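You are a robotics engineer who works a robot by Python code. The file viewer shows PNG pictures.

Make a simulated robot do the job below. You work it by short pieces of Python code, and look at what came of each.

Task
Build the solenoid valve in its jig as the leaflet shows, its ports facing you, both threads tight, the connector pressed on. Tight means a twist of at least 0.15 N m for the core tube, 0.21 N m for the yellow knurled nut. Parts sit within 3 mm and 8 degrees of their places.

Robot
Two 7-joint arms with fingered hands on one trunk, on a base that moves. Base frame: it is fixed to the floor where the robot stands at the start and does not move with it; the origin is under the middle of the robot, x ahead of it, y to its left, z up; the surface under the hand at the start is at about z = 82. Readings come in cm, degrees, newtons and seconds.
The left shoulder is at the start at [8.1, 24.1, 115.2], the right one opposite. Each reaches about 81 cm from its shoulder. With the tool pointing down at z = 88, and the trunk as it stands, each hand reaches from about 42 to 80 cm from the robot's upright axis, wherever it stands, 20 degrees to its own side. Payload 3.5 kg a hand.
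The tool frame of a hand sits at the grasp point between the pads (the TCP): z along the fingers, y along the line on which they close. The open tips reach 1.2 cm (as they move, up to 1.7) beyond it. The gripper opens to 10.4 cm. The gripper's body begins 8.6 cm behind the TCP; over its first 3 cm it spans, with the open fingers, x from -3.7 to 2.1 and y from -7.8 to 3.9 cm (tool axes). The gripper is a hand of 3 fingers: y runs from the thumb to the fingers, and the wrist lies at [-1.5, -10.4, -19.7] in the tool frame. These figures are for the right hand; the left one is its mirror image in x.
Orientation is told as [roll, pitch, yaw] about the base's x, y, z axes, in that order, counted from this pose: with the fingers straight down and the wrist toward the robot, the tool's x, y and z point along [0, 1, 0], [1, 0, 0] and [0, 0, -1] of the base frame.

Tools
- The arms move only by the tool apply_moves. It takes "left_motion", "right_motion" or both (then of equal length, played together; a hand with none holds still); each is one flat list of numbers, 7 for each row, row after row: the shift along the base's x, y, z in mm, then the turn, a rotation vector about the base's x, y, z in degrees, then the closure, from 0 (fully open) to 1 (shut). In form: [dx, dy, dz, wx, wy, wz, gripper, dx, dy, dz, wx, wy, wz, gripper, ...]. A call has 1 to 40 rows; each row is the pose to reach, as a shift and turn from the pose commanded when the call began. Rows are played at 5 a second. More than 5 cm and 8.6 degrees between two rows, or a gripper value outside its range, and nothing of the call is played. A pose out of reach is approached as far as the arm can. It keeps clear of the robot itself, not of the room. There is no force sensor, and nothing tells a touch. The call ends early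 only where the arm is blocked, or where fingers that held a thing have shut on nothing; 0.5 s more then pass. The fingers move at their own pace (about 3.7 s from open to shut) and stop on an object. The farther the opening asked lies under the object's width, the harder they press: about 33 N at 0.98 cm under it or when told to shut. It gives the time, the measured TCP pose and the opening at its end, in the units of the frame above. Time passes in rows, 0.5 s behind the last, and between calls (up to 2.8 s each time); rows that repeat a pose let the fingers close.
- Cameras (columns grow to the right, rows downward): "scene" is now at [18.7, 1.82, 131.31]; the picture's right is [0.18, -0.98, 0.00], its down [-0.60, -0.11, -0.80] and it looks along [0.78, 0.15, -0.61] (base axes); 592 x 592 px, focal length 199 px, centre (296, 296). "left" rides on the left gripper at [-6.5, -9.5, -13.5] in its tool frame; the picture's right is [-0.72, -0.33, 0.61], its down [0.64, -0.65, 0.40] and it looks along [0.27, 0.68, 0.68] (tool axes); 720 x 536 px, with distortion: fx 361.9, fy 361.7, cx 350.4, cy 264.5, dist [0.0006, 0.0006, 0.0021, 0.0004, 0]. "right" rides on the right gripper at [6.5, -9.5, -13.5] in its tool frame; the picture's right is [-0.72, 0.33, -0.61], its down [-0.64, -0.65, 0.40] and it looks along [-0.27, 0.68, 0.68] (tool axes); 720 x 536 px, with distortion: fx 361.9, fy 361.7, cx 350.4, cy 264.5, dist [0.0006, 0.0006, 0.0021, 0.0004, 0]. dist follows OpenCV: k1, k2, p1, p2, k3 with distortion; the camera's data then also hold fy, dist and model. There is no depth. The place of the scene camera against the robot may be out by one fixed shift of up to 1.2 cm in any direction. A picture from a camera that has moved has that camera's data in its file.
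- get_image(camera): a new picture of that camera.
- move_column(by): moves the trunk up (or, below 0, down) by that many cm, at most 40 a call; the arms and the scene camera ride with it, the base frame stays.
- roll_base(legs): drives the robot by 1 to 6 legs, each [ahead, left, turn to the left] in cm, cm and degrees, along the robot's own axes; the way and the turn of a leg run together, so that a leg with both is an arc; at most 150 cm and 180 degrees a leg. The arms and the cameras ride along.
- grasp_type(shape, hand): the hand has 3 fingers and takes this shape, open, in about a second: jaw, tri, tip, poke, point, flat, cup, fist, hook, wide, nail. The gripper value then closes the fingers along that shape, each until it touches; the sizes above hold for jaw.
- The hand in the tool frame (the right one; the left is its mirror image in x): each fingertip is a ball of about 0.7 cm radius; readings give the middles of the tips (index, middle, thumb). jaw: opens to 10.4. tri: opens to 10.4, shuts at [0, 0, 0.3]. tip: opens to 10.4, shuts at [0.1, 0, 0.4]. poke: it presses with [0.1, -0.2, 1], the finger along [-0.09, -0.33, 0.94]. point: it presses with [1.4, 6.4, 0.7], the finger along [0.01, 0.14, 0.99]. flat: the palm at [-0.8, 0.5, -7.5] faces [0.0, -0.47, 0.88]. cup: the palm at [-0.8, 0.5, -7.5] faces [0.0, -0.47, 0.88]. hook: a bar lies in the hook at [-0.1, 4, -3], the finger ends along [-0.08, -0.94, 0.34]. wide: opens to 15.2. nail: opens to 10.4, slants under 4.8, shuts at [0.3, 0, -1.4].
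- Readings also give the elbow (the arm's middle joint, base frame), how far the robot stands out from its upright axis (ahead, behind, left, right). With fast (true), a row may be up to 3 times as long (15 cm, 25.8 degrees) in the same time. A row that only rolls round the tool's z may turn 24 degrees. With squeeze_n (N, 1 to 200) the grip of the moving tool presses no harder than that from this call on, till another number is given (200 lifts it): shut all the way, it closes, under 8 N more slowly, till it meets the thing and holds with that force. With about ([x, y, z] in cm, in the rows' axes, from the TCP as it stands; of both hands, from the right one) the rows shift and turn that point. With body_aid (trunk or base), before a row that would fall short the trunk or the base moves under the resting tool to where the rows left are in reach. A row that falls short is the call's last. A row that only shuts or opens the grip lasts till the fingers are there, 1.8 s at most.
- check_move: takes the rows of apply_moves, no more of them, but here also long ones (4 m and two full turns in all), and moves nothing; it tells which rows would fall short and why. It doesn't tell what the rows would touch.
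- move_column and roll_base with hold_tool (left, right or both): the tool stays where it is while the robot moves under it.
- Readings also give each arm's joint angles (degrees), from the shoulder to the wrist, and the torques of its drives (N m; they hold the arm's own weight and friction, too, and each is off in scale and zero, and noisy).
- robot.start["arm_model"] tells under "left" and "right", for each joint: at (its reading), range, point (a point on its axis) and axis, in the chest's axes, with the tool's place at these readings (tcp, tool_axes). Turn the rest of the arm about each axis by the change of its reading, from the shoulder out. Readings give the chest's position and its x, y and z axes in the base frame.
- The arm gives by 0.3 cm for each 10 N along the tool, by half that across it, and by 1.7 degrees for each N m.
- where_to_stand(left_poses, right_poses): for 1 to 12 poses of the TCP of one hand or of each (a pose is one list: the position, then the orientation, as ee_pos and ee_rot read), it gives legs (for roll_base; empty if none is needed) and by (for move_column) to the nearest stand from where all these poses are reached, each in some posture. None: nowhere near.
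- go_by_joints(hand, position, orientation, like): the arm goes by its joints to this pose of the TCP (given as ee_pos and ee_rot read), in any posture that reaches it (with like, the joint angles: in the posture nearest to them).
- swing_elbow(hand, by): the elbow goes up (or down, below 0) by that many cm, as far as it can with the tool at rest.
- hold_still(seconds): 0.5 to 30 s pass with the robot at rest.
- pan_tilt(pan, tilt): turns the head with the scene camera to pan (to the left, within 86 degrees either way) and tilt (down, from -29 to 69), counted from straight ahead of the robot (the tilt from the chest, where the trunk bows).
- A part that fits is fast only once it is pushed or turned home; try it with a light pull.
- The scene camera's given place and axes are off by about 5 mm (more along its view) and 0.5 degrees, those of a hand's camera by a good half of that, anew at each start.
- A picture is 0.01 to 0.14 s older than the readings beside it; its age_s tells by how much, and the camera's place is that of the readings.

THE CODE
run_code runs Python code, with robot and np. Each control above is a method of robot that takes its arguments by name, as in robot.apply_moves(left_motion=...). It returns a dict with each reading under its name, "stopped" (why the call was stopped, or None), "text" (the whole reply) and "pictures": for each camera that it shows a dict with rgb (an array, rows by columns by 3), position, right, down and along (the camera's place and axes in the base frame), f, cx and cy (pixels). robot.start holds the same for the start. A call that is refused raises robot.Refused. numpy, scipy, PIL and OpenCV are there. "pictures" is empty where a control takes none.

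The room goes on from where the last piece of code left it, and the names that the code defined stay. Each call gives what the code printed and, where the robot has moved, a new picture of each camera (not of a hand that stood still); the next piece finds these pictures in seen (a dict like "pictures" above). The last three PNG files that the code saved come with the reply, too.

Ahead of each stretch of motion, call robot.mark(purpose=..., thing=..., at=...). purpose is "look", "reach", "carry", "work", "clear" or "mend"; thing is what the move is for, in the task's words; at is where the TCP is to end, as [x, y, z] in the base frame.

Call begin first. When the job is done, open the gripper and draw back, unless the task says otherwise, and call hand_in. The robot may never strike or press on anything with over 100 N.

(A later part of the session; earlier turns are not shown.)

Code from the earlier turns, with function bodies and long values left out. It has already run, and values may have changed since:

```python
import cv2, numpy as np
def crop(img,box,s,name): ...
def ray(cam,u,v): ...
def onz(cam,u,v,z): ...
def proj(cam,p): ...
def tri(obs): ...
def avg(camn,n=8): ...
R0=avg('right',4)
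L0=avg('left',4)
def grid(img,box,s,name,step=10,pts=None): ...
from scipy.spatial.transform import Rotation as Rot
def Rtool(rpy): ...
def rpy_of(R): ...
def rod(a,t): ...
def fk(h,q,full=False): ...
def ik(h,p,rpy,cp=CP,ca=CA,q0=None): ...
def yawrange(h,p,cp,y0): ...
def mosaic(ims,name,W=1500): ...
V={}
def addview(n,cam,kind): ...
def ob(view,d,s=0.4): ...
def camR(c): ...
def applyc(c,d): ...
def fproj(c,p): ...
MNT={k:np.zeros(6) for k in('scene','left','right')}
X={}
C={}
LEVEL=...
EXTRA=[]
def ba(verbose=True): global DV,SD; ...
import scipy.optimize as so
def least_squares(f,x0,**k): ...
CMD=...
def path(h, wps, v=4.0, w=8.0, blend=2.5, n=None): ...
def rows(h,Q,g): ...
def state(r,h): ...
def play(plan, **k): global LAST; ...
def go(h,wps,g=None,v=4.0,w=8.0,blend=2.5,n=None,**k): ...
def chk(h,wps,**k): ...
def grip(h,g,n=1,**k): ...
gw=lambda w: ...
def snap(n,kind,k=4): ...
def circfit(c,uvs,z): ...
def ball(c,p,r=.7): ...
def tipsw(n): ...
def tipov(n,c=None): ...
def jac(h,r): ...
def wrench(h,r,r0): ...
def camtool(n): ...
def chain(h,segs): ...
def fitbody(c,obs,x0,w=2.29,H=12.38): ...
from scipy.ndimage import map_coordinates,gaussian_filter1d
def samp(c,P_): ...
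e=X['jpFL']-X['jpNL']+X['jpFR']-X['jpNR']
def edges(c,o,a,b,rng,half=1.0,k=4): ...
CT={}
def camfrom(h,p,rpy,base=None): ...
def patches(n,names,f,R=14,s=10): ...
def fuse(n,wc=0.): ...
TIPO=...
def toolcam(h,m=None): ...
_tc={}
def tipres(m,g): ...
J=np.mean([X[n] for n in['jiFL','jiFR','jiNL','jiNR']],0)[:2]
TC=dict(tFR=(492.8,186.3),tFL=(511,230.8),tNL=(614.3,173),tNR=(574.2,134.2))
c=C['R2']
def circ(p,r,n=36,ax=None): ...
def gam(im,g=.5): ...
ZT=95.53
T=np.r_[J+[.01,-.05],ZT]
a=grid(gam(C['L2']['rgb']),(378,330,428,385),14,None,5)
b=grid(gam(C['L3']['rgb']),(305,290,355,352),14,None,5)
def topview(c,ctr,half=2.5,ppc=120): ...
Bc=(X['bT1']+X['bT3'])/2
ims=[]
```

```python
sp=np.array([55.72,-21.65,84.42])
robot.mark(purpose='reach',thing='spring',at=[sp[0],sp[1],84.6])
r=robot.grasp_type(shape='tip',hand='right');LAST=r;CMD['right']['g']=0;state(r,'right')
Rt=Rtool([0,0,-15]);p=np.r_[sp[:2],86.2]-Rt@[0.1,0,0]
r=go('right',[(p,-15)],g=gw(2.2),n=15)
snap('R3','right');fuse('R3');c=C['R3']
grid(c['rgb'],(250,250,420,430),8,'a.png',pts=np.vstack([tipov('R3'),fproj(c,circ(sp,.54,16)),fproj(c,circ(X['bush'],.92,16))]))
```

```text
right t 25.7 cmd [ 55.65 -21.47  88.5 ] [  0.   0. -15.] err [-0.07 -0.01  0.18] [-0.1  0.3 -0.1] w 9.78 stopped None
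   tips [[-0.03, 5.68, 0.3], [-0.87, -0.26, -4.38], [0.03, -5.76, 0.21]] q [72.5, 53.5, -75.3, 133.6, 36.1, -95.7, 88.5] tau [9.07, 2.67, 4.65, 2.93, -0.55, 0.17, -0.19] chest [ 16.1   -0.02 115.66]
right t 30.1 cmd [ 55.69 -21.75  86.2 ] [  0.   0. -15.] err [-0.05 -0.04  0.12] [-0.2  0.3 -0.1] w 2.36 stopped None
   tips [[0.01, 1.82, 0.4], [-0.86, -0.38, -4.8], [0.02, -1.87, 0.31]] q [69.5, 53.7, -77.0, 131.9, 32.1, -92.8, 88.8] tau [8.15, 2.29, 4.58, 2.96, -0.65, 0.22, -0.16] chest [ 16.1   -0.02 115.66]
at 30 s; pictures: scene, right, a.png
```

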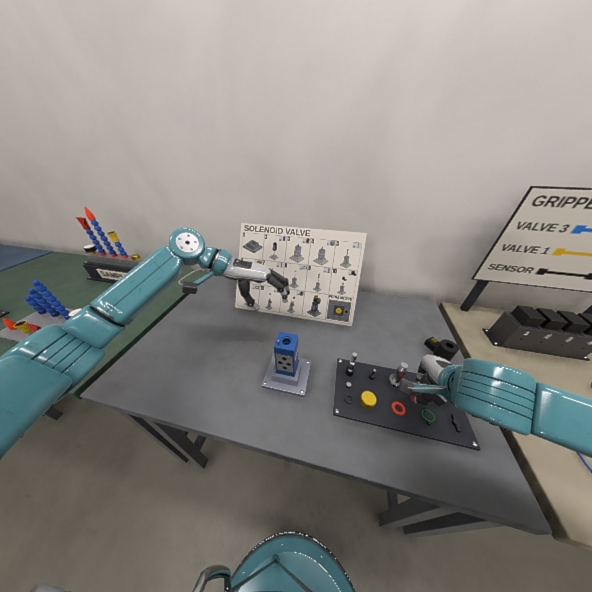

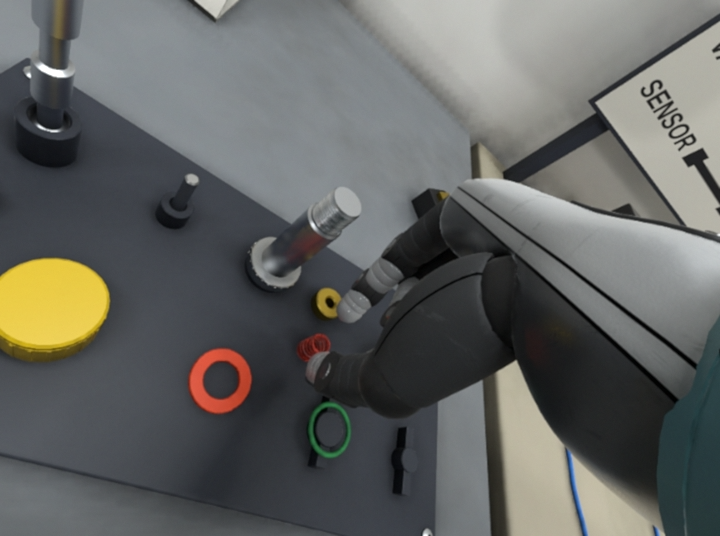

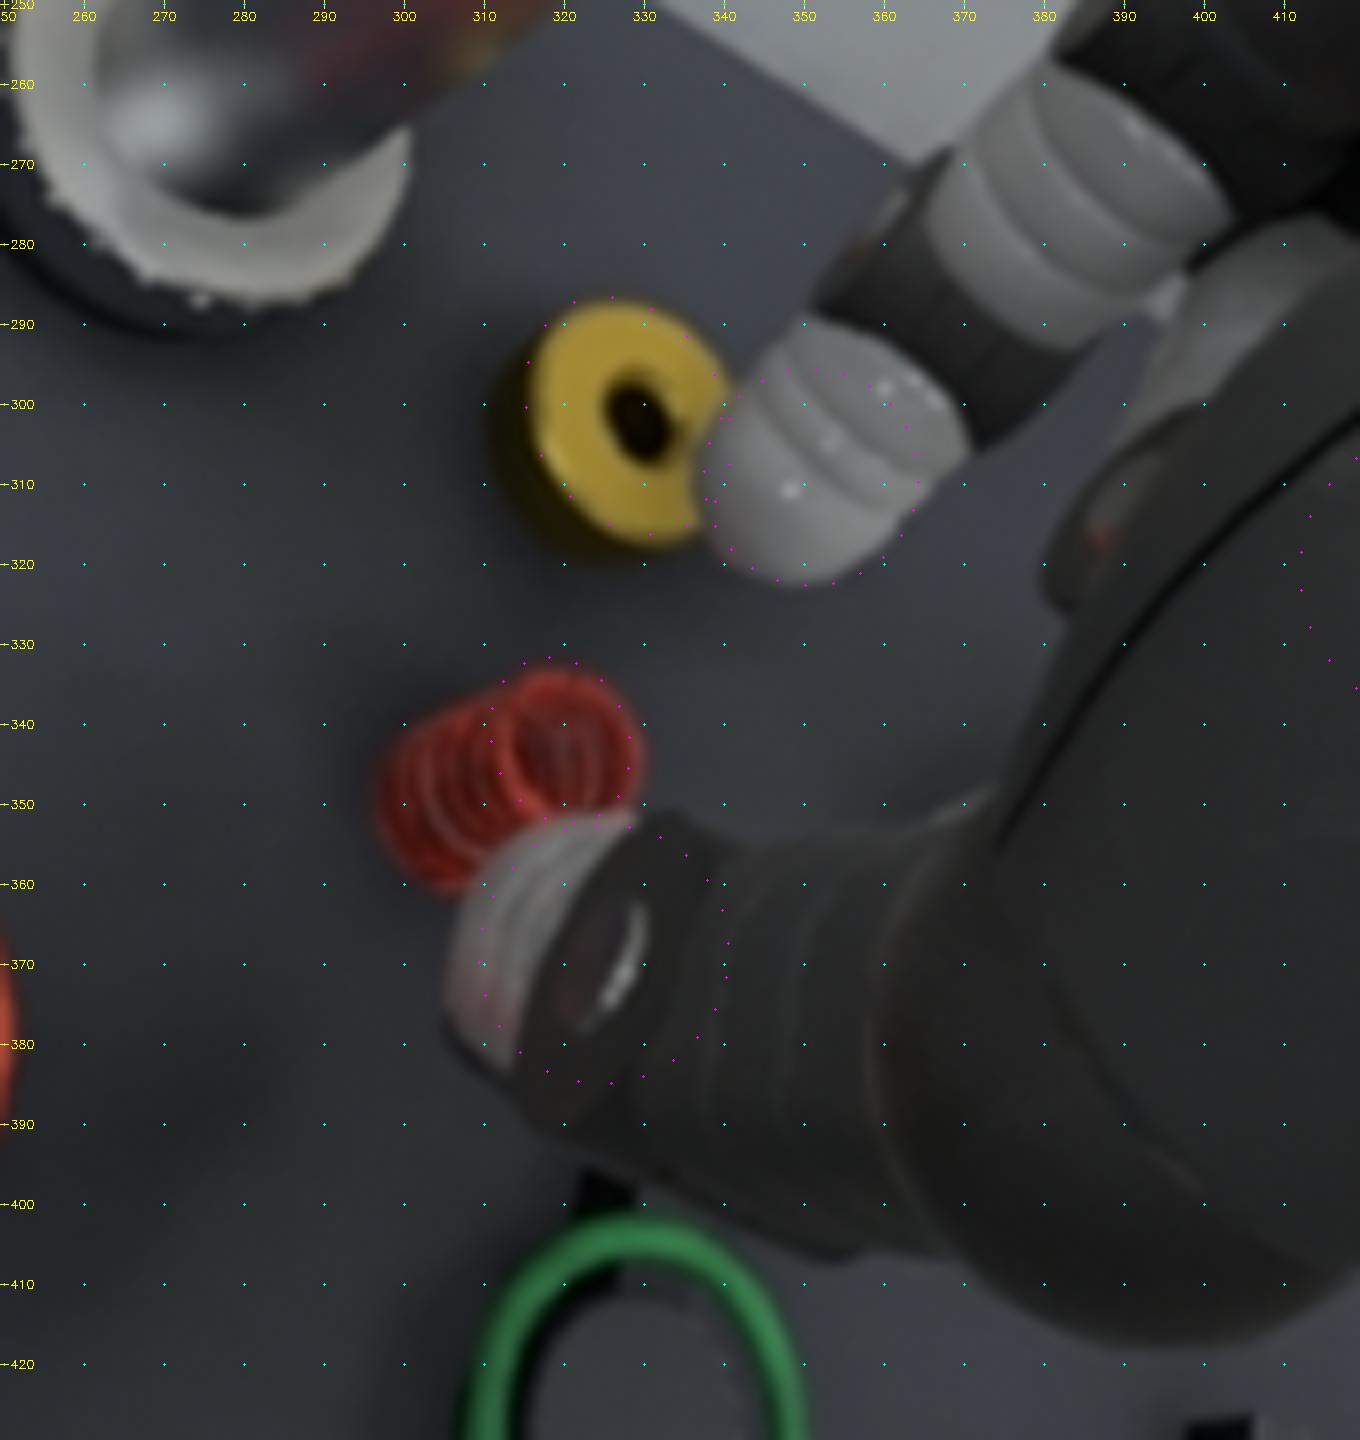

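```python
TIPO.append(('right',[0.01,1.82,0.4],(349.5,309.3)))
ob('R3',dict(spring=(320.8,343),bush=(329,302.4),washer=(220.3,380.8),oring=(329.2,430.2),tube=(347.2,202),pin=(191.5,180)),.6)
ba(False)
tc=toolcam('right');c=C['R3']
def tcp_of(n):
    c=C[n];tc=toolcam(c['kind']);R=camR(c)@camR(tc).T;return c['position']-R@tc['position'],R
p_,R_=tcp_of('R3');print(p_,rpy_of(R_),R_.T@(X['spring']-p_),X['spring'])
d=X['spring']+[0,0,-.25]-(p_+R_@[0.05,-0.02,0.36]);print(d)
assert np.abs(d[:2]).max()<.25
r0=go('right',[(CMD['right']['p']+d,None)],g=gw(1.7),n=4)
snap('R4','right');fuse('R4');snap('Lx','left');C['Lx']={**C['L9'],'rgb':C['Lx']['rgb']}
a=grid(C['R4']['rgb'],(295,285,385,395),8,None,pts=np.vstack([tipov('R4')]))
b=grid(C['Lx']['rgb'],(480,90,550,150),10,None)
mosaic([a,b],'a.png')
```

```text
scene [ 0.34  0.49  0.49 -0.41  0.22  0.07] [0.14 0.15 0.08 0.14 0.13 0.09]
left [ 0.11 -0.03  0.53  0.02 -0.16 -0.33] [0.05 0.04 0.05 0.08 0.07 0.07]
right [-0.07  0.01 -0.12  0.02 -0.16 -0.12] [0.06 0.06 0.08 0.1  0.11 0.08]
L0 rms 0.45 [-0.08  0.01 -0.01  0.   -0.06 -0.  ] [('g32', 1.6)]
[ 55.67 -21.71  86.21] [ -0.11   0.22 -15.08] [0.05 0.   1.8 ] [ 55.68 -21.66  84.41]
[ 0.02 -0.   -1.69]
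right t 31.4 cmd [ 55.71 -21.75  84.51] [  0.   0. -15.] err [-0.12 -0.07 -0.01] [-0.2  0.3 -0.1] w 1.63 stopped None
   tips [[-0.01, 1.64, 0.41], [-0.94, -0.22, -4.66], [-0.09, -1.81, 0.3]] q [67.4, 53.5, -78.1, 130.5, 29.3, -90.8, 89.1] tau [8.77, 2.97, 4.8, 3.53, -0.58, 0.14, -0.17] chest [ 16.09  -0.01 115.66]
at 31 s; pictures: scene, right, a.png
```

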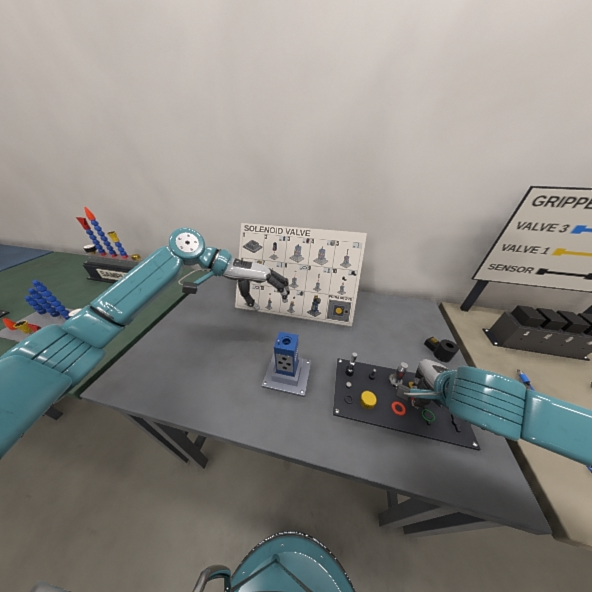

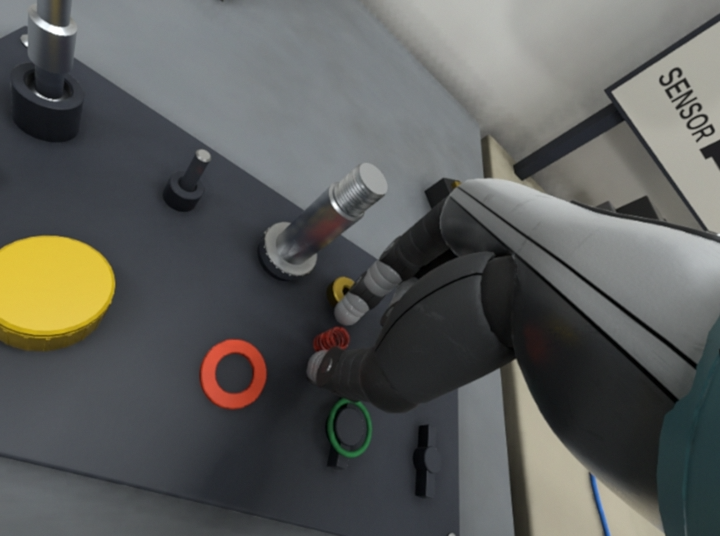

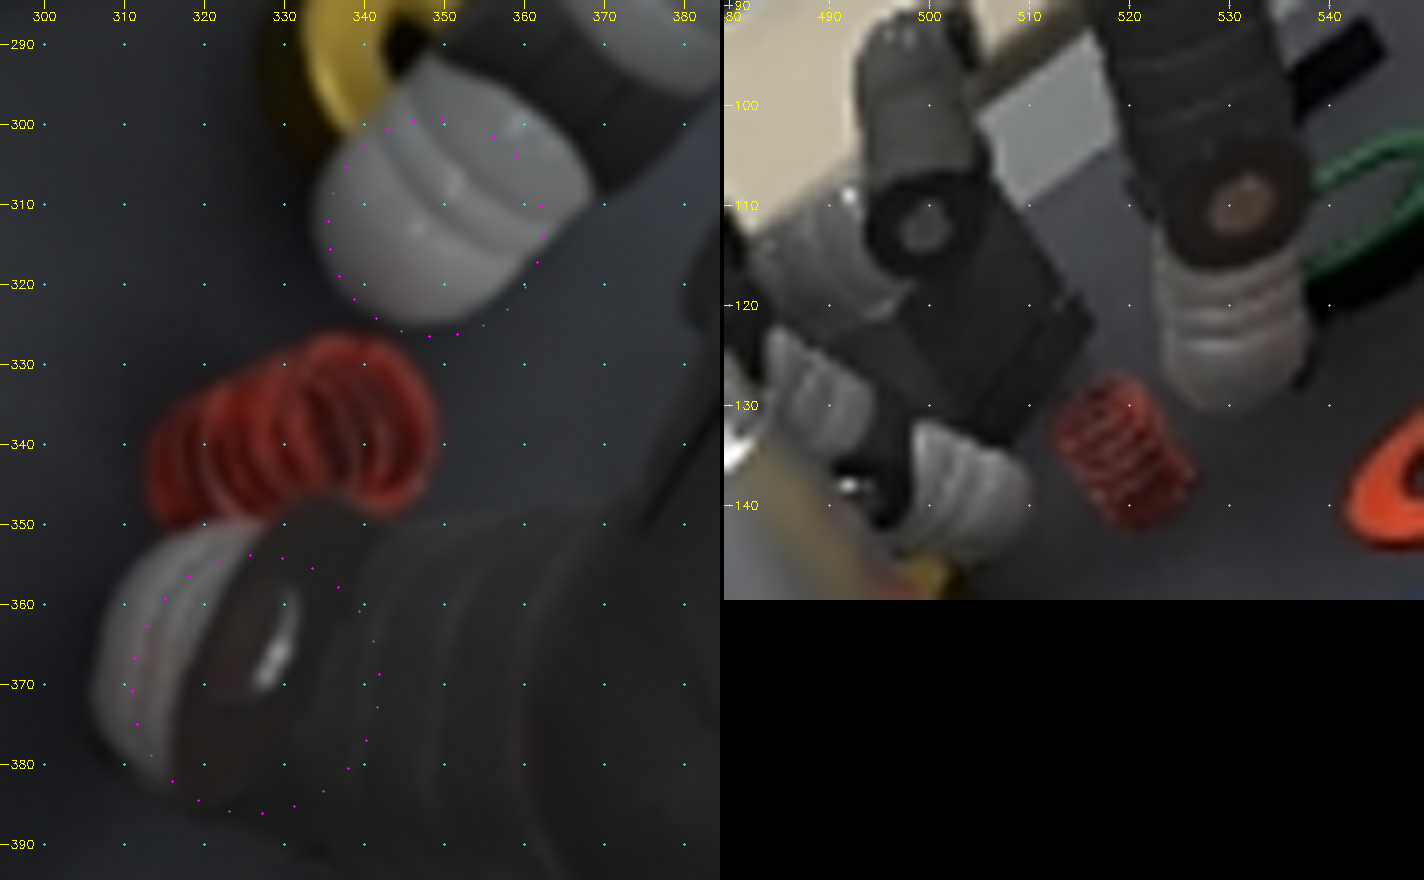

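```python
r=grip('right',1.0,n=2,squeeze_n=3)
def lsnap(n='Lx',ref='L9',k=4):
    C[n]={**C[ref],'rgb':avg('left',k)['rgb']};return C[n]
def rsnap(n,k=4):
    snap(n,'right',k);fuse(n);return C[n]
V.pop('Lx',None)
rsnap('R5');lsnap()
a=grid(C['R5']['rgb'],(295,285,385,395),8,None,pts=np.vstack([tipov('R5')]))
b=grid(C['Lx']['rgb'],(480,90,550,150),10,None)
mosaic([a,b],'a.png')
```

```text
right t 32.5 cmd [ 55.71 -21.75  84.51] [  0.   0. -15.] err [-0.12 -0.08  0.01] [-0.1  0.3 -0.1] w 0.82 stopped None
   tips [[0.16, 1.02, 0.4], [-0.87, -0.28, -5.1], [0.09, -1.33, 0.26]] q [67.4, 53.5, -78.1, 130.5, 29.3, -90.8, 89.1] tau [8.3, 2.97, 4.79, 3.13, -0.6, 0.14, -0.19] chest [ 16.1   -0.02 115.66]
at 33 s; pictures: scene, right, a.png
```

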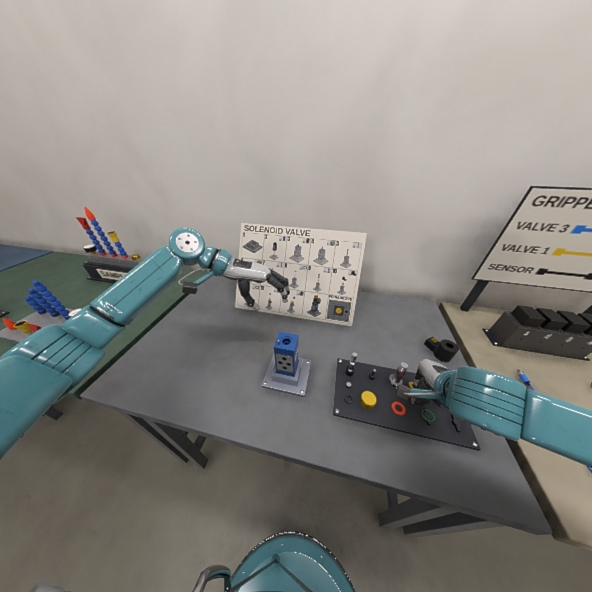

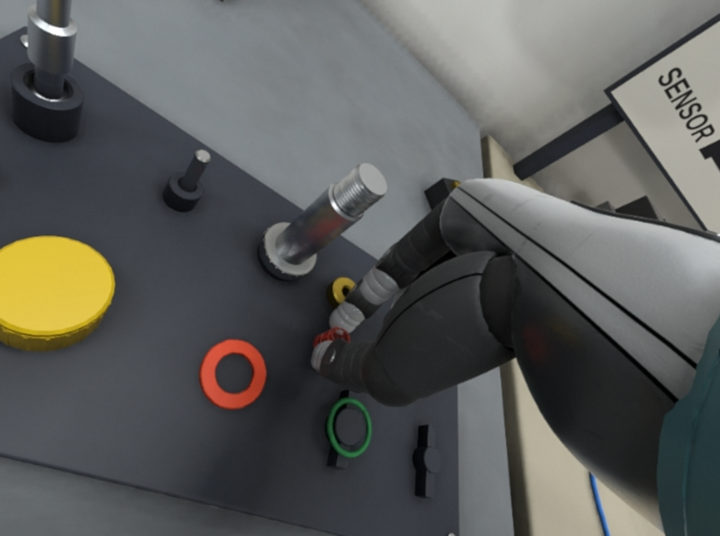

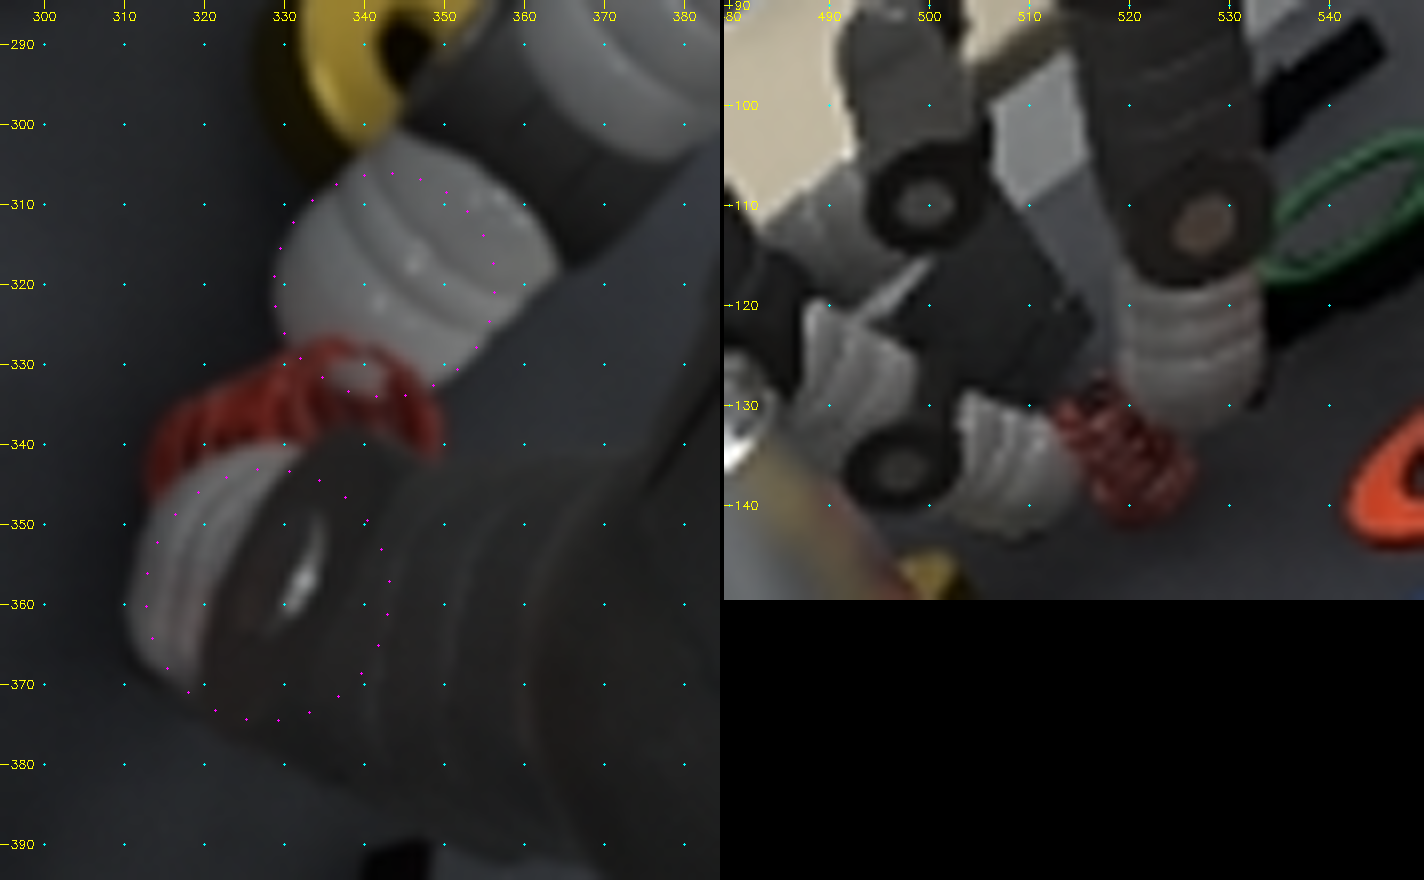

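```python
robot.mark(purpose='carry',thing='spring',at=[T[0],T[1],96.7])
p0=CMD['right']['p'];Rt=Rtool([0,0,10]);p=np.r_[T[:2],97.6]-Rt@[0.08,-.05,0]
Q,_=chain('right',[([(p0+[0,0,.8],None)],dict(n=1)),([(p0+[0,0,11.5],-13),([p[0],p[1]-7,99.5],7),([p[0],p[1],99.3],10),(p,10)],dict(blend=3,v=3.5))])
r=play({'right':(Q,None)})
rsnap('R6');lsnap()
c=C['R6'];grid(c['rgb'],(240,265,390,420),9,'a.png',pts=fproj(c,circ(T,1.32)))
c=C['Lx'];grid(c['rgb'],(490,115,620,235),10,'b.png',5,pts=fproj(c,circ(T,1.32)))
patches('R6',['jigFL','jigNL','jigNR','jpFL','jpNL','jpNR','joFL','joNL','jiFL','jiNL','joNR','sBL','sBR','g32','g22','g42'],'c.png')
```

```text
right t 36.0 cmd [57.17  8.78 97.6 ] [ 0.  0. 10.] err [ 0. -0.  0.] [-0.2  0.  -0.1] w 0.82 stopped None
   tips [[0.16, 1.02, 0.4], [-0.95, -0.32, -5.16], [0.09, -1.33, 0.26]] q [95.4, 1.6, -81.6, 100.4, 50.0, -96.2, 83.1] tau [10.67, 0.85, 5.62, 1.93, -0.64, 0.29, -0.15] chest [ 16.13   0.06 115.5 ]
at 36 s; pictures: scene, right, a.png, b.png, c.png
```

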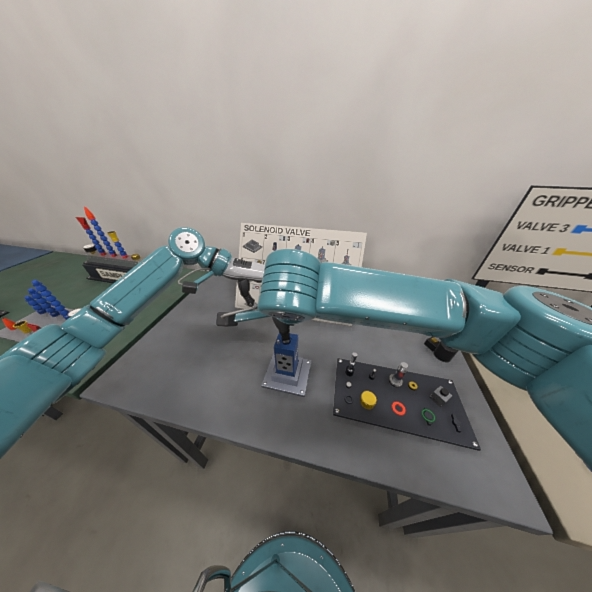

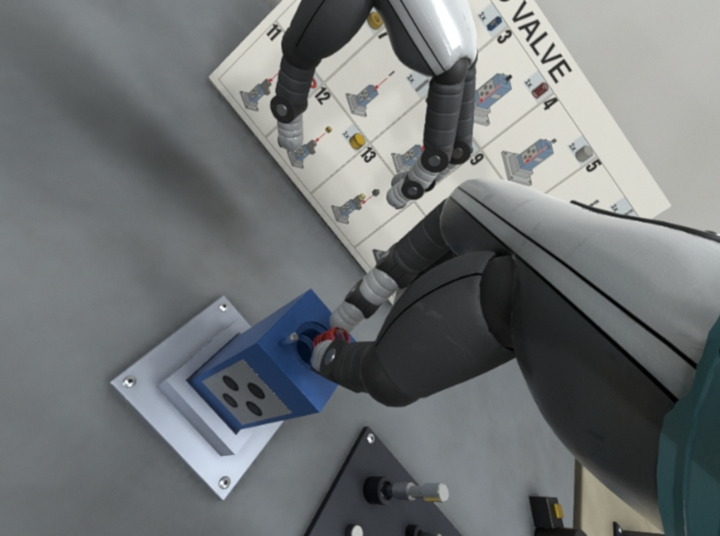

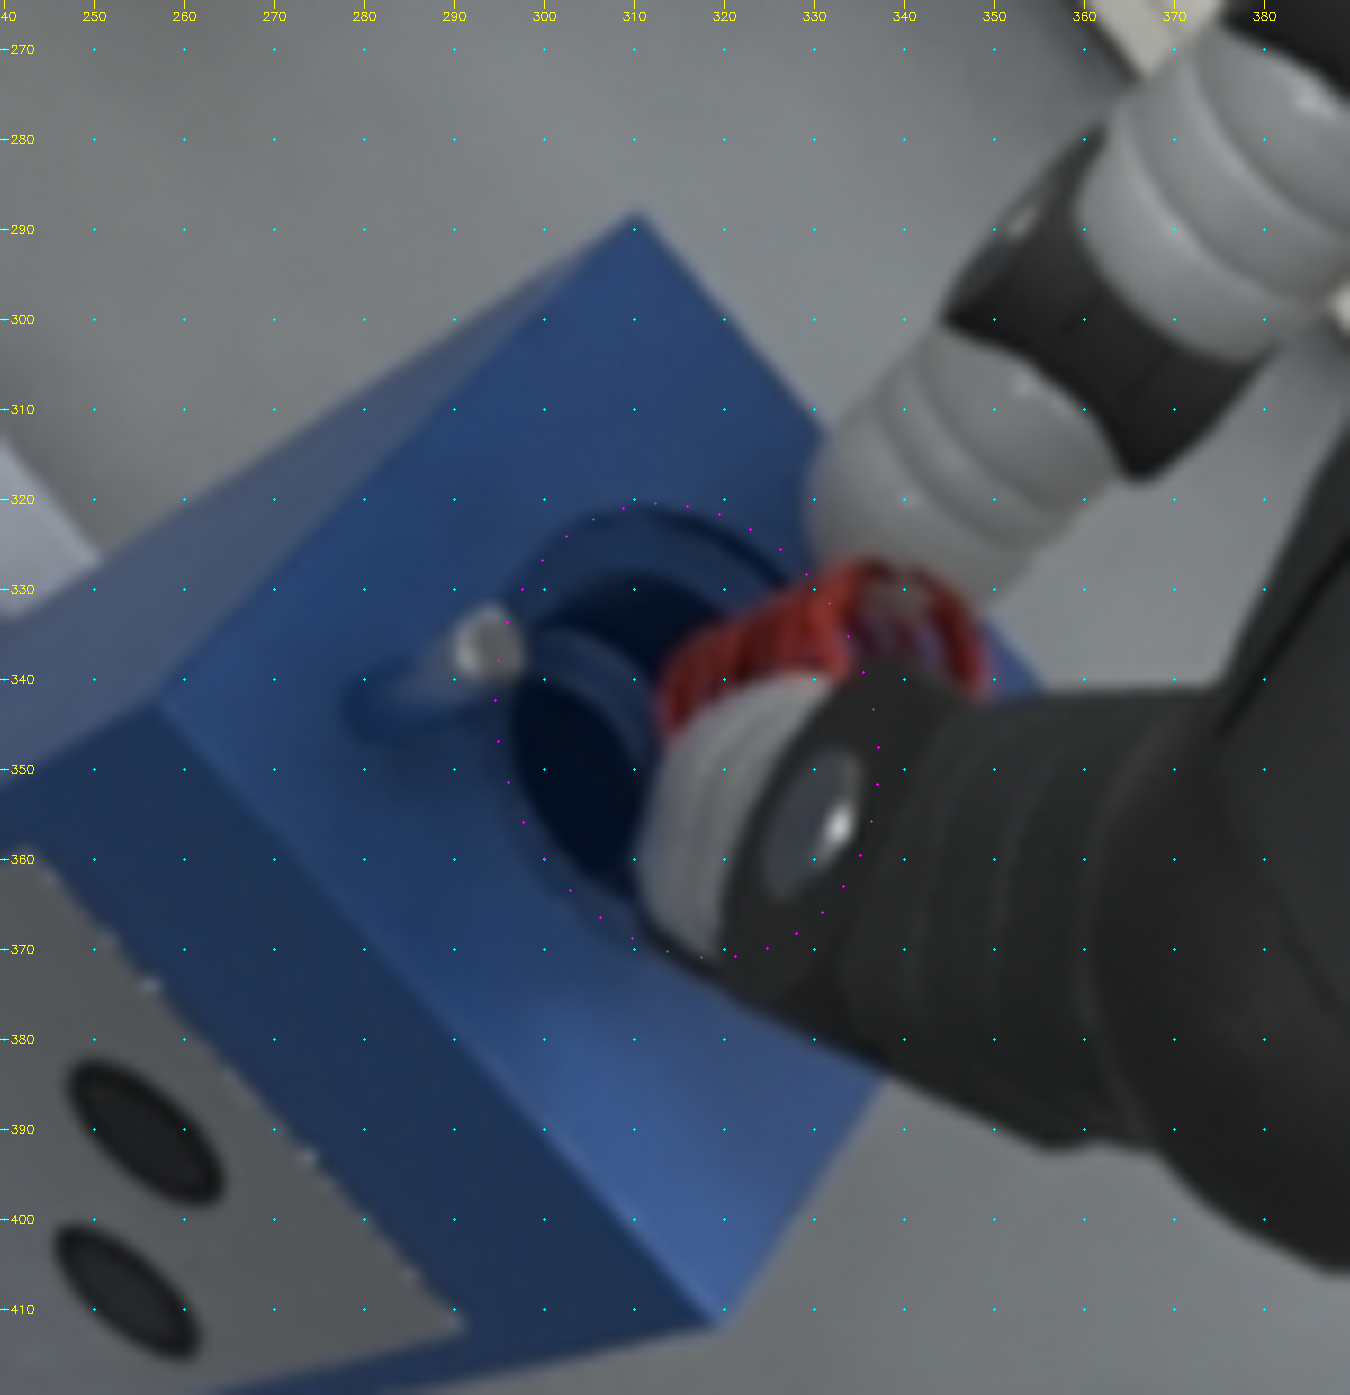

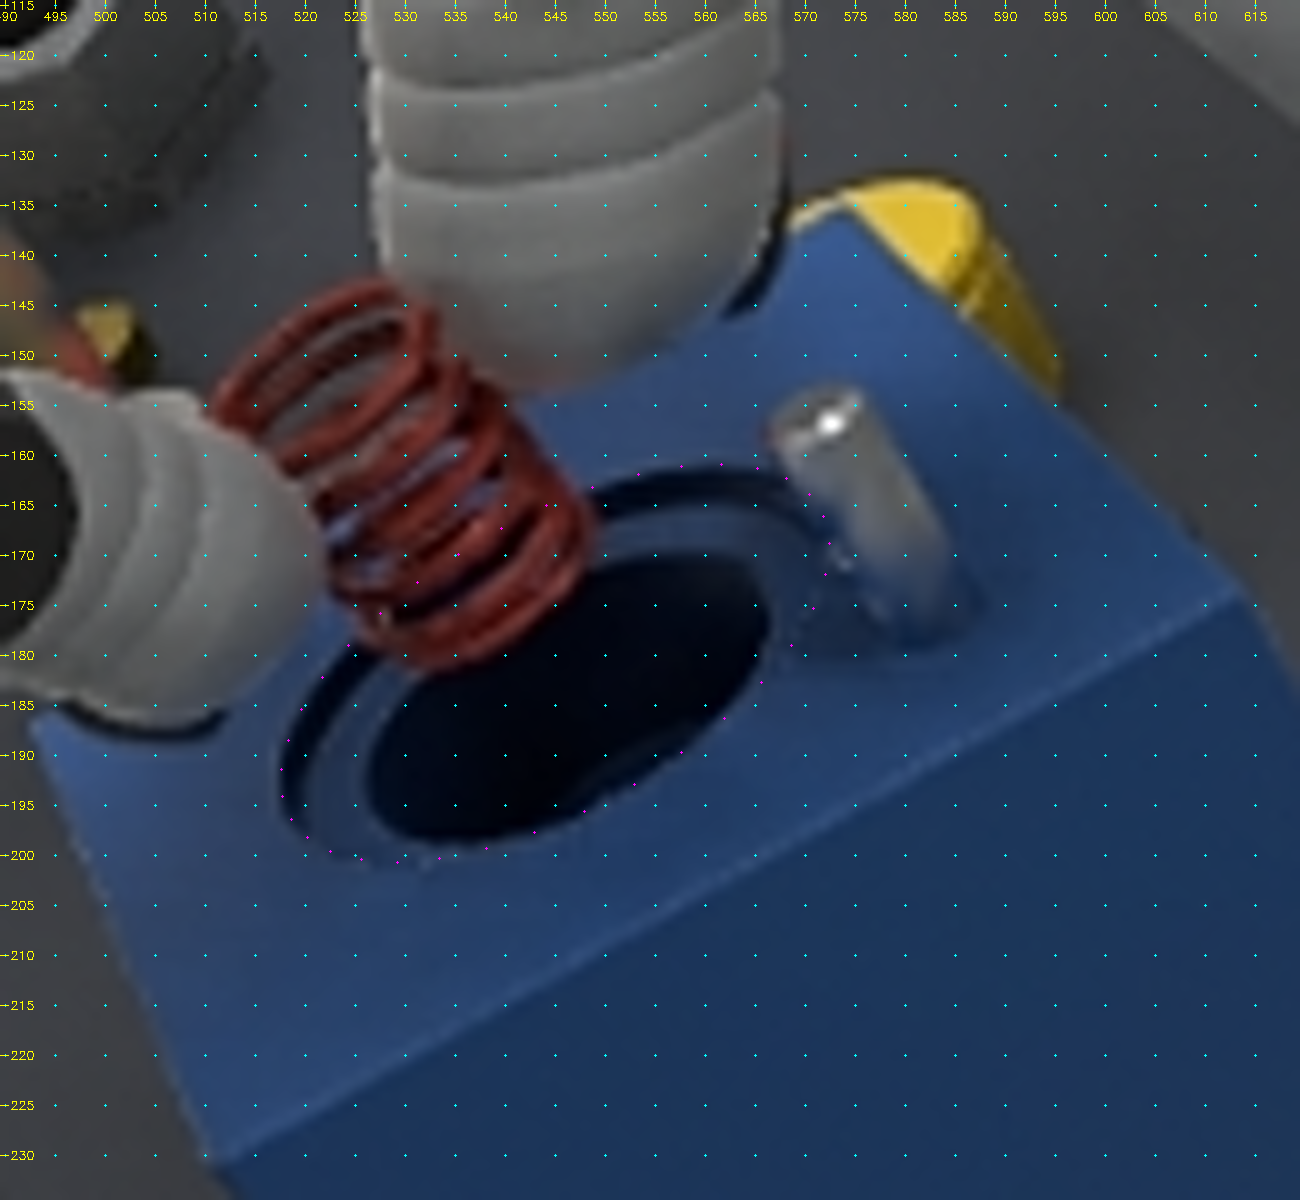

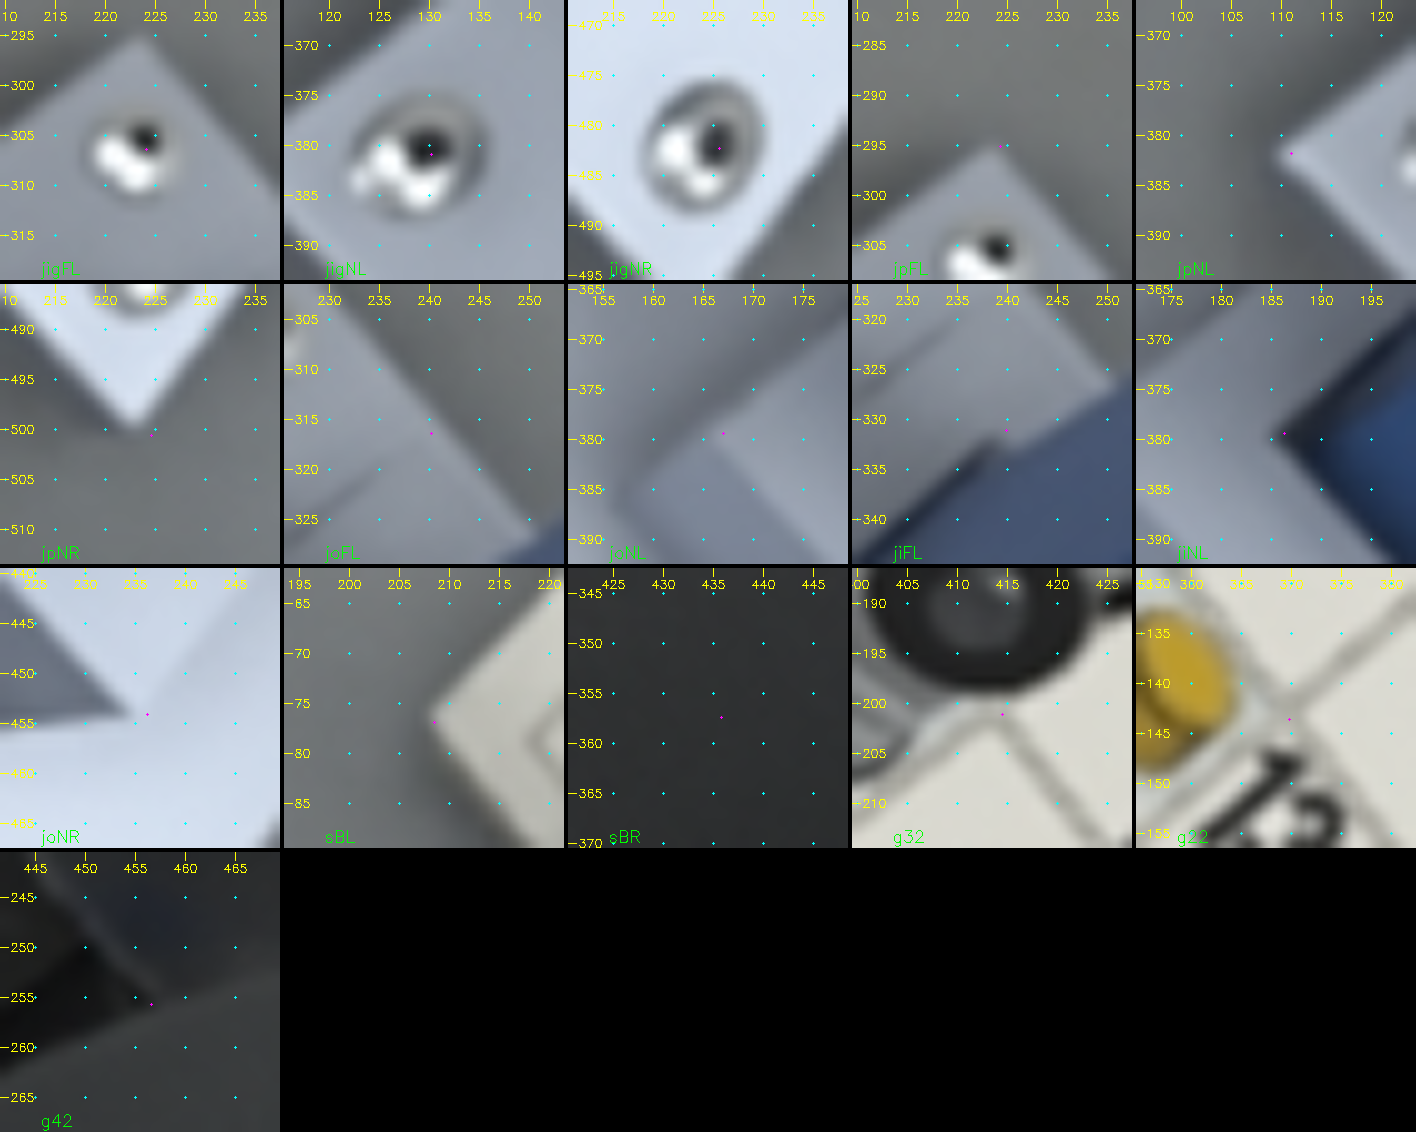

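```python
ob('R6',dict(jigFL=(222.7,306.6),jigNL=(128.8,381),jigNR=(224.2,482.1),jpFL=(223.2,294.8),jpNL=(109,382),jpNR=(222.9,500.8),joNL=(165.5,379.5),jiNL=(184.8,379.5),joNR=(235.3,454.3),sBL=(207.5,76.6),g22=(369.3,143.4),tFL=(310.4,287.5),tNL=(256.6,342.5),tNR=(319.5,412.2)))
ba(False)
Pc=np.array([X[k] for k in TC]);print(Pc,np.linalg.norm(Pc-np.roll(Pc,1,0),axis=1));T=Pc.mean(0);ZT=T[2]
e=Pc[0]-Pc[3]+Pc[1]-Pc[2];e2=Pc[1]-Pc[0]+Pc[2]-Pc[3];BY=(np.degrees(np.arctan2(e[1],e[0]))+np.degrees(np.arctan2(e2[1],e2[0]))-90)/2;print(T,BY)
def edgefind(c,uv,nrm,R=2.5):
    s=np.arange(-R-1,R+1.01,.1);im=gam(c['rgb'],.7).astype(float);tg=nrm[:,::-1]*[1,-1];G=0
    for o in(-1,0,1):
        q=uv[:,None,:]+s[None,:,None]*nrm[:,None,:]+o*tg[:,None,:]
        G=G+np.stack([map_coordinates(im[...,k],[q[...,1],q[...,0]],order=1) for k in range(3)],-1)/3
    g=np.linalg.norm(gaussian_filter1d(G,5,axis=1,order=1),axis=2)*10;g[:,:10]=0;g[:,-10:]=0
    i=g.argmax(1);n=np.arange(len(uv));ok=(i>10)&(i<len(s)-11)
    return s[i],g[n,i]*ok,G[n,np.clip(i-18,0,len(s)-1)],G[n,np.clip(i+18,0,len(s)-1)]
def bodymodel(c,circles=True,w=2.29):
    ex=np.array([np.cos(np.radians(BY)),np.sin(np.radians(BY)),0]);ey=np.cross([0,0,1],ex);Pp=[];Tg=[]
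    for a,b in((ex,ey),(ey,-ex),(-ex,-ey),(-ey,ex)):
        for t in np.linspace(-2.05,2.05,22): Pp.append(T+a*w+b*t);Tg.append(b)
        cn=T+(a+b)*w;d=c['position']-cn
        if (d@a>0) or (d@b>0):
            for t in np.linspace(.4,9,18): Pp.append(cn-[0,0,t]);Tg.append([0,0,1])
    if circles:
        for t in np.linspace(0,2*np.pi,48,endpoint=False):
            u=np.array([np.cos(t),np.sin(t),0]);d=c['position']-T;d[2]=0
            if u@d/np.linalg.norm(d)<.55: Pp.append(T+u*.975-[0,0,.22]);Tg.append([-u[1],u[0],0])
    return np.array(Pp),np.array(Tg,float)
def register(n,circles=True,R=(5,2.5,2)):
    c0=C[n];d=np.zeros(6);Pp,Tg=bodymodel(c0,circles)
    for R_ in R:
        c=applyc(c0,d);uv=fproj(c,Pp);t=fproj(c,Pp+.01*Tg)-uv;t/=np.linalg.norm(t,axis=1)[:,None];nr=t[:,::-1]*[1,-1]
        s,g,A,B_=edgefind(c,uv,nr,R_)
        blue=lambda A:(A[:,2]>A[:,0]*1.3)&(A[:,2]>A[:,1]*1.12)
        ok=(g>4)&(blue(A)|blue(B_));tgt=uv+nr*s[:,None]
        f=lambda d:np.r_[((fproj(applyc(c0,d),Pp[ok])-tgt[ok])*nr[ok]).sum(1)/.4,d/[.1,.1,.1,.04,.04,.04]]
        o=so.least_squares(f,d,loss='cauchy',f_scale=max(1,R_-1.5));d=o.x
    C[n]=applyc(c0,d);e=o.fun[:-6]*.4;print(n,'reg',d,'n',ok.sum(),'inl',(abs(e)<.6).sum(),'med %.2f'%np.median(abs(e)));return tgt[ok]
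e1=register('R6');e2=register('Lx')
mosaic([grid(C['R6']['rgb'],(180,270,370,440),4,None,pts=e1),grid(C['Lx']['rgb'],(480,120,700,350),3.2,None,pts=e2)],'a.png')
def cyldist(c,uv,p,ax,r,kind,h):
    # signed distance in px from an image point to a rim (height h along the axis) or to the silhouette
    o,d=ray(c,*uv)
    if kind=='s':
        n=np.cross(d,ax);n/=np.linalg.norm(n);return (abs((p-o)@n)-r)*c['f']/((p-o)@c['along'])
    q=fproj(c,circ(p+ax*h,r,120,ax)).astype(np.float64);a=q;b=np.roll(q,-1,0);e=b-a;t=np.clip(((uv-a)*e).sum(1)/(e*e).sum(1),0,1);dd=np.linalg.norm(a+t[:,None]*e-uv,axis=1)
    return dd.min()*(-1 if cv2.pointPolygonTest(q.astype(np.float32),tuple(map(float,uv)),False)>0 else 1)
def fitcyl(obs,p0,r0,h0,sr=.02,sh=.05,st=5,sp=(.3,.3,.3)):
    # obs: (view, 's'|'b'|'t', [uv...]); p = centre of the bottom
    def f(x):
        ax=np.array([np.radians(x[3]),np.radians(x[4]),1]);ax/=np.linalg.norm(ax)
        return np.r_[[cyldist(C[v],np.array(uv,float),x[:3],ax,x[5],k,x[6] if k=='t' else 0)/.4 for v,k,U in obs for uv in U],(x-x0)/[*sp,st,st,sr,sh]]
    x0=np.r_[p0,0,0,r0,h0];s=so.least_squares(f,x0,diff_step=None);sd=np.sqrt(np.diag(np.linalg.inv(s.jac.T@s.jac)));x=s.x
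    print('bottom',x[:3],'-T',np.round(x[:3]-T,3).tolist(),'lean',x[3:5],'r,h',np.round(x[5:],3).tolist(),'sd',sd,'res',s.fun[:-7]*.4);return x
def cylov(c,x,n=20):
    ax=np.array([np.radians(x[3]),np.radians(x[4]),1]);ax/=np.linalg.norm(ax)
    return fproj(c,np.vstack([circ(x[:3],x[5],n,ax),circ(x[:3]+ax*x[6],x[5],n,ax)]))
mosaic([grid(C['R6']['rgb'],(305,318,355,355),14,None,5),grid(C['Lx']['rgb'],(503,135,557,188),14,None,5)],'b.png')
```

```text
scene [ 0.35  0.49  0.48 -0.43  0.22  0.06] [0.13 0.15 0.08 0.14 0.12 0.09]
left [ 0.12 -0.02  0.54  0.01 -0.17 -0.33] [0.04 0.04 0.05 0.07 0.07 0.06]
right [-0.04  0.01 -0.09 -0.01 -0.19 -0.13] [0.05 0.05 0.07 0.09 0.09 0.07]
L0 rms 0.46 [-0.08  0.01 -0.01  0.   -0.06 -0.  ] [('g32', 1.6)]
Traceback (most recent call last):
  File "code37", line 4, in <module>
    Pc=np.array([X[k] for k in TC]);print(Pc,np.linalg.norm(Pc-np.roll(Pc,1,0),axis=1));T=Pc.mean(0);ZT=T[2]
                 ~^^^
KeyError: 'tFR'
at 36 s; pictures: none, as the robot has not moved
```

```python
X['tFR']=onz(C['L9'],*TC['tFR'],X['tFL'][2])
Pc=np.array([X[k] for k in TC]);print(Pc,np.linalg.norm(Pc-np.roll(Pc,1,0),axis=1));T=Pc.mean(0);ZT=T[2]
e=Pc[0]-Pc[3]+Pc[1]-Pc[2];e2=Pc[1]-Pc[0]+Pc[2]-Pc[3];BY=(np.degrees(np.arctan2(e[1],e[0]))+np.degrees(np.arctan2(e2[1],e2[0]))-90)/2;print(T,BY)
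def edgefind(c,uv,nrm,R=2.5):
    s=np.arange(-R-1,R+1.01,.1);im=gam(c['rgb'],.7).astype(float);tg=nrm[:,::-1]*[1,-1];G=0
    for o in(-1,0,1):
        q=uv[:,None,:]+s[None,:,None]*nrm[:,None,:]+o*tg[:,None,:]
        G=G+np.stack([map_coordinates(im[...,k],[q[...,1],q[...,0]],order=1) for k in range(3)],-1)/3
    g=np.linalg.norm(gaussian_filter1d(G,5,axis=1,order=1),axis=2)*10;g[:,:10]=0;g[:,-10:]=0
    i=g.argmax(1);n=np.arange(len(uv));ok=(i>10)&(i<len(s)-11)
    return s[i],g[n,i]*ok,G[n,np.clip(i-18,0,len(s)-1)],G[n,np.clip(i+18,0,len(s)-1)]
def bodymodel(c,circles=True,w=2.29):
    ex=np.array([np.cos(np.radians(BY)),np.sin(np.radians(BY)),0]);ey=np.cross([0,0,1],ex);Pp=[];Tg=[]
    for a,b in((ex,ey),(ey,-ex),(-ex,-ey),(-ey,ex)):
        for t in np.linspace(-2.05,2.05,22): Pp.append(T+a*w+b*t);Tg.append(b)
        cn=T+(a+b)*w;d=c['position']-cn
        if (d@a>0) or (d@b>0):
            for t in np.linspace(.4,9,18): Pp.append(cn-[0,0,t]);Tg.append([0,0,1])
    if circles:
        for t in np.linspace(0,2*np.pi,48,endpoint=False):
            u=np.array([np.cos(t),np.sin(t),0]);d=c['position']-T;d[2]=0
            if u@d/np.linalg.norm(d)<.55: Pp.append(T+u*.975-[0,0,.22]);Tg.append([-u[1],u[0],0])
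    return np.array(Pp),np.array(Tg,float)
def register(n,circles=True,R=(5,2.5,2)):
    c0=C[n];d=np.zeros(6);Pp,Tg=bodymodel(c0,circles)
    for R_ in R:
        c=applyc(c0,d);uv=fproj(c,Pp);t=fproj(c,Pp+.01*Tg)-uv;t/=np.linalg.norm(t,axis=1)[:,None];nr=t[:,::-1]*[1,-1]
        s,g,A,B_=edgefind(c,uv,nr,R_)
        blue=lambda A:(A[:,2]>A[:,0]*1.3)&(A[:,2]>A[:,1]*1.12)
        ok=(g>4)&(blue(A)|blue(B_));tgt=uv+nr*s[:,None]
        f=lambda d:np.r_[((fproj(applyc(c0,d),Pp[ok])-tgt[ok])*nr[ok]).sum(1)/.4,d/[.1,.1,.1,.04,.04,.04]]
        o=so.least_squares(f,d,loss='cauchy',f_scale=max(1,R_-1.5));d=o.x
    C[n]=applyc(c0,d);e=o.fun[:-6]*.4;print(n,'reg',d,'n',ok.sum(),'inl',(abs(e)<.6).sum(),'med %.2f'%np.median(abs(e)));return tgt[ok]
e1=register('R6');e2=register('Lx')
mosaic([grid(C['R6']['rgb'],(180,270,370,440),4,None,pts=e1),grid(C['Lx']['rgb'],(480,120,700,350),3.2,None,pts=e2)],'a.png')
def cyldist(c,uv,p,ax,r,kind,h):
    o,d=ray(c,*uv)
    if kind=='s':
        n=np.cross(d,ax);n/=np.linalg.norm(n);return (abs((p-o)@n)-r)*c['f']/((p-o)@c['along'])
    q=fproj(c,circ(p+ax*h,r,120,ax)).astype(np.float64);a=q;b=np.roll(q,-1,0);e=b-a;t=np.clip(((uv-a)*e).sum(1)/(e*e).sum(1),0,1);dd=np.linalg.norm(a+t[:,None]*e-uv,axis=1)
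    return dd.min()*(-1 if cv2.pointPolygonTest(q.astype(np.float32),tuple(map(float,uv)),False)>0 else 1)
def fitcyl(obs,p0,r0,h0,sr=.02,sh=.05,st=5,sp=(.3,.3,.3)):
    def f(x):
        ax=np.array([np.radians(x[3]),np.radians(x[4]),1]);ax/=np.linalg.norm(ax)
        return np.r_[[cyldist(C[v],np.array(uv,float),x[:3],ax,x[5],k,x[6] if k=='t' else 0)/.4 for v,k,U in obs for uv in U],(x-x0)/[*sp,st,st,sr,sh]]
    x0=np.r_[p0,0,0,r0,h0];s=so.least_squares(f,x0);sd=np.sqrt(np.diag(np.linalg.inv(s.jac.T@s.jac)));x=s.x
    print('bottom',x[:3],'-T',np.round(x[:3]-T,3).tolist(),'lean',x[3:5],'r,h',np.round(x[5:],3).tolist(),'sd',sd,'res',s.fun[:-7]*.4);return x
def cylov(c,x,n=20):
    ax=np.array([np.radians(x[3]),np.radians(x[4]),1]);ax/=np.linalg.norm(ax)
    return fproj(c,np.vstack([circ(x[:3],x[5],n,ax),circ(x[:3]+ax*x[6],x[5],n,ax)]))
mosaic([grid(C['R6']['rgb'],(305,318,355,355),14,None,5),grid(C['Lx']['rgb'],(503,135,557,188),14,None,5)],'b.png')
```

```text
[[59.32  6.45 95.48]
 [59.47 11.07 95.48]
 [54.88 11.2  95.48]
 [54.74  6.63 95.48]] [4.58 4.62 4.59 4.57]
[57.1   8.84 95.48] -1.9041557573987475
R6 reg [ 0.04 -0.01 -0.02 -0.04 -0.02 -0.01] n 131 inl 124 med 0.11
Lx reg [ 0.07 -0.04  0.09 -0.02  0.02  0.01] n 135 inl 123 med 0.29
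at 36 s; pictures: a.png, b.png
```

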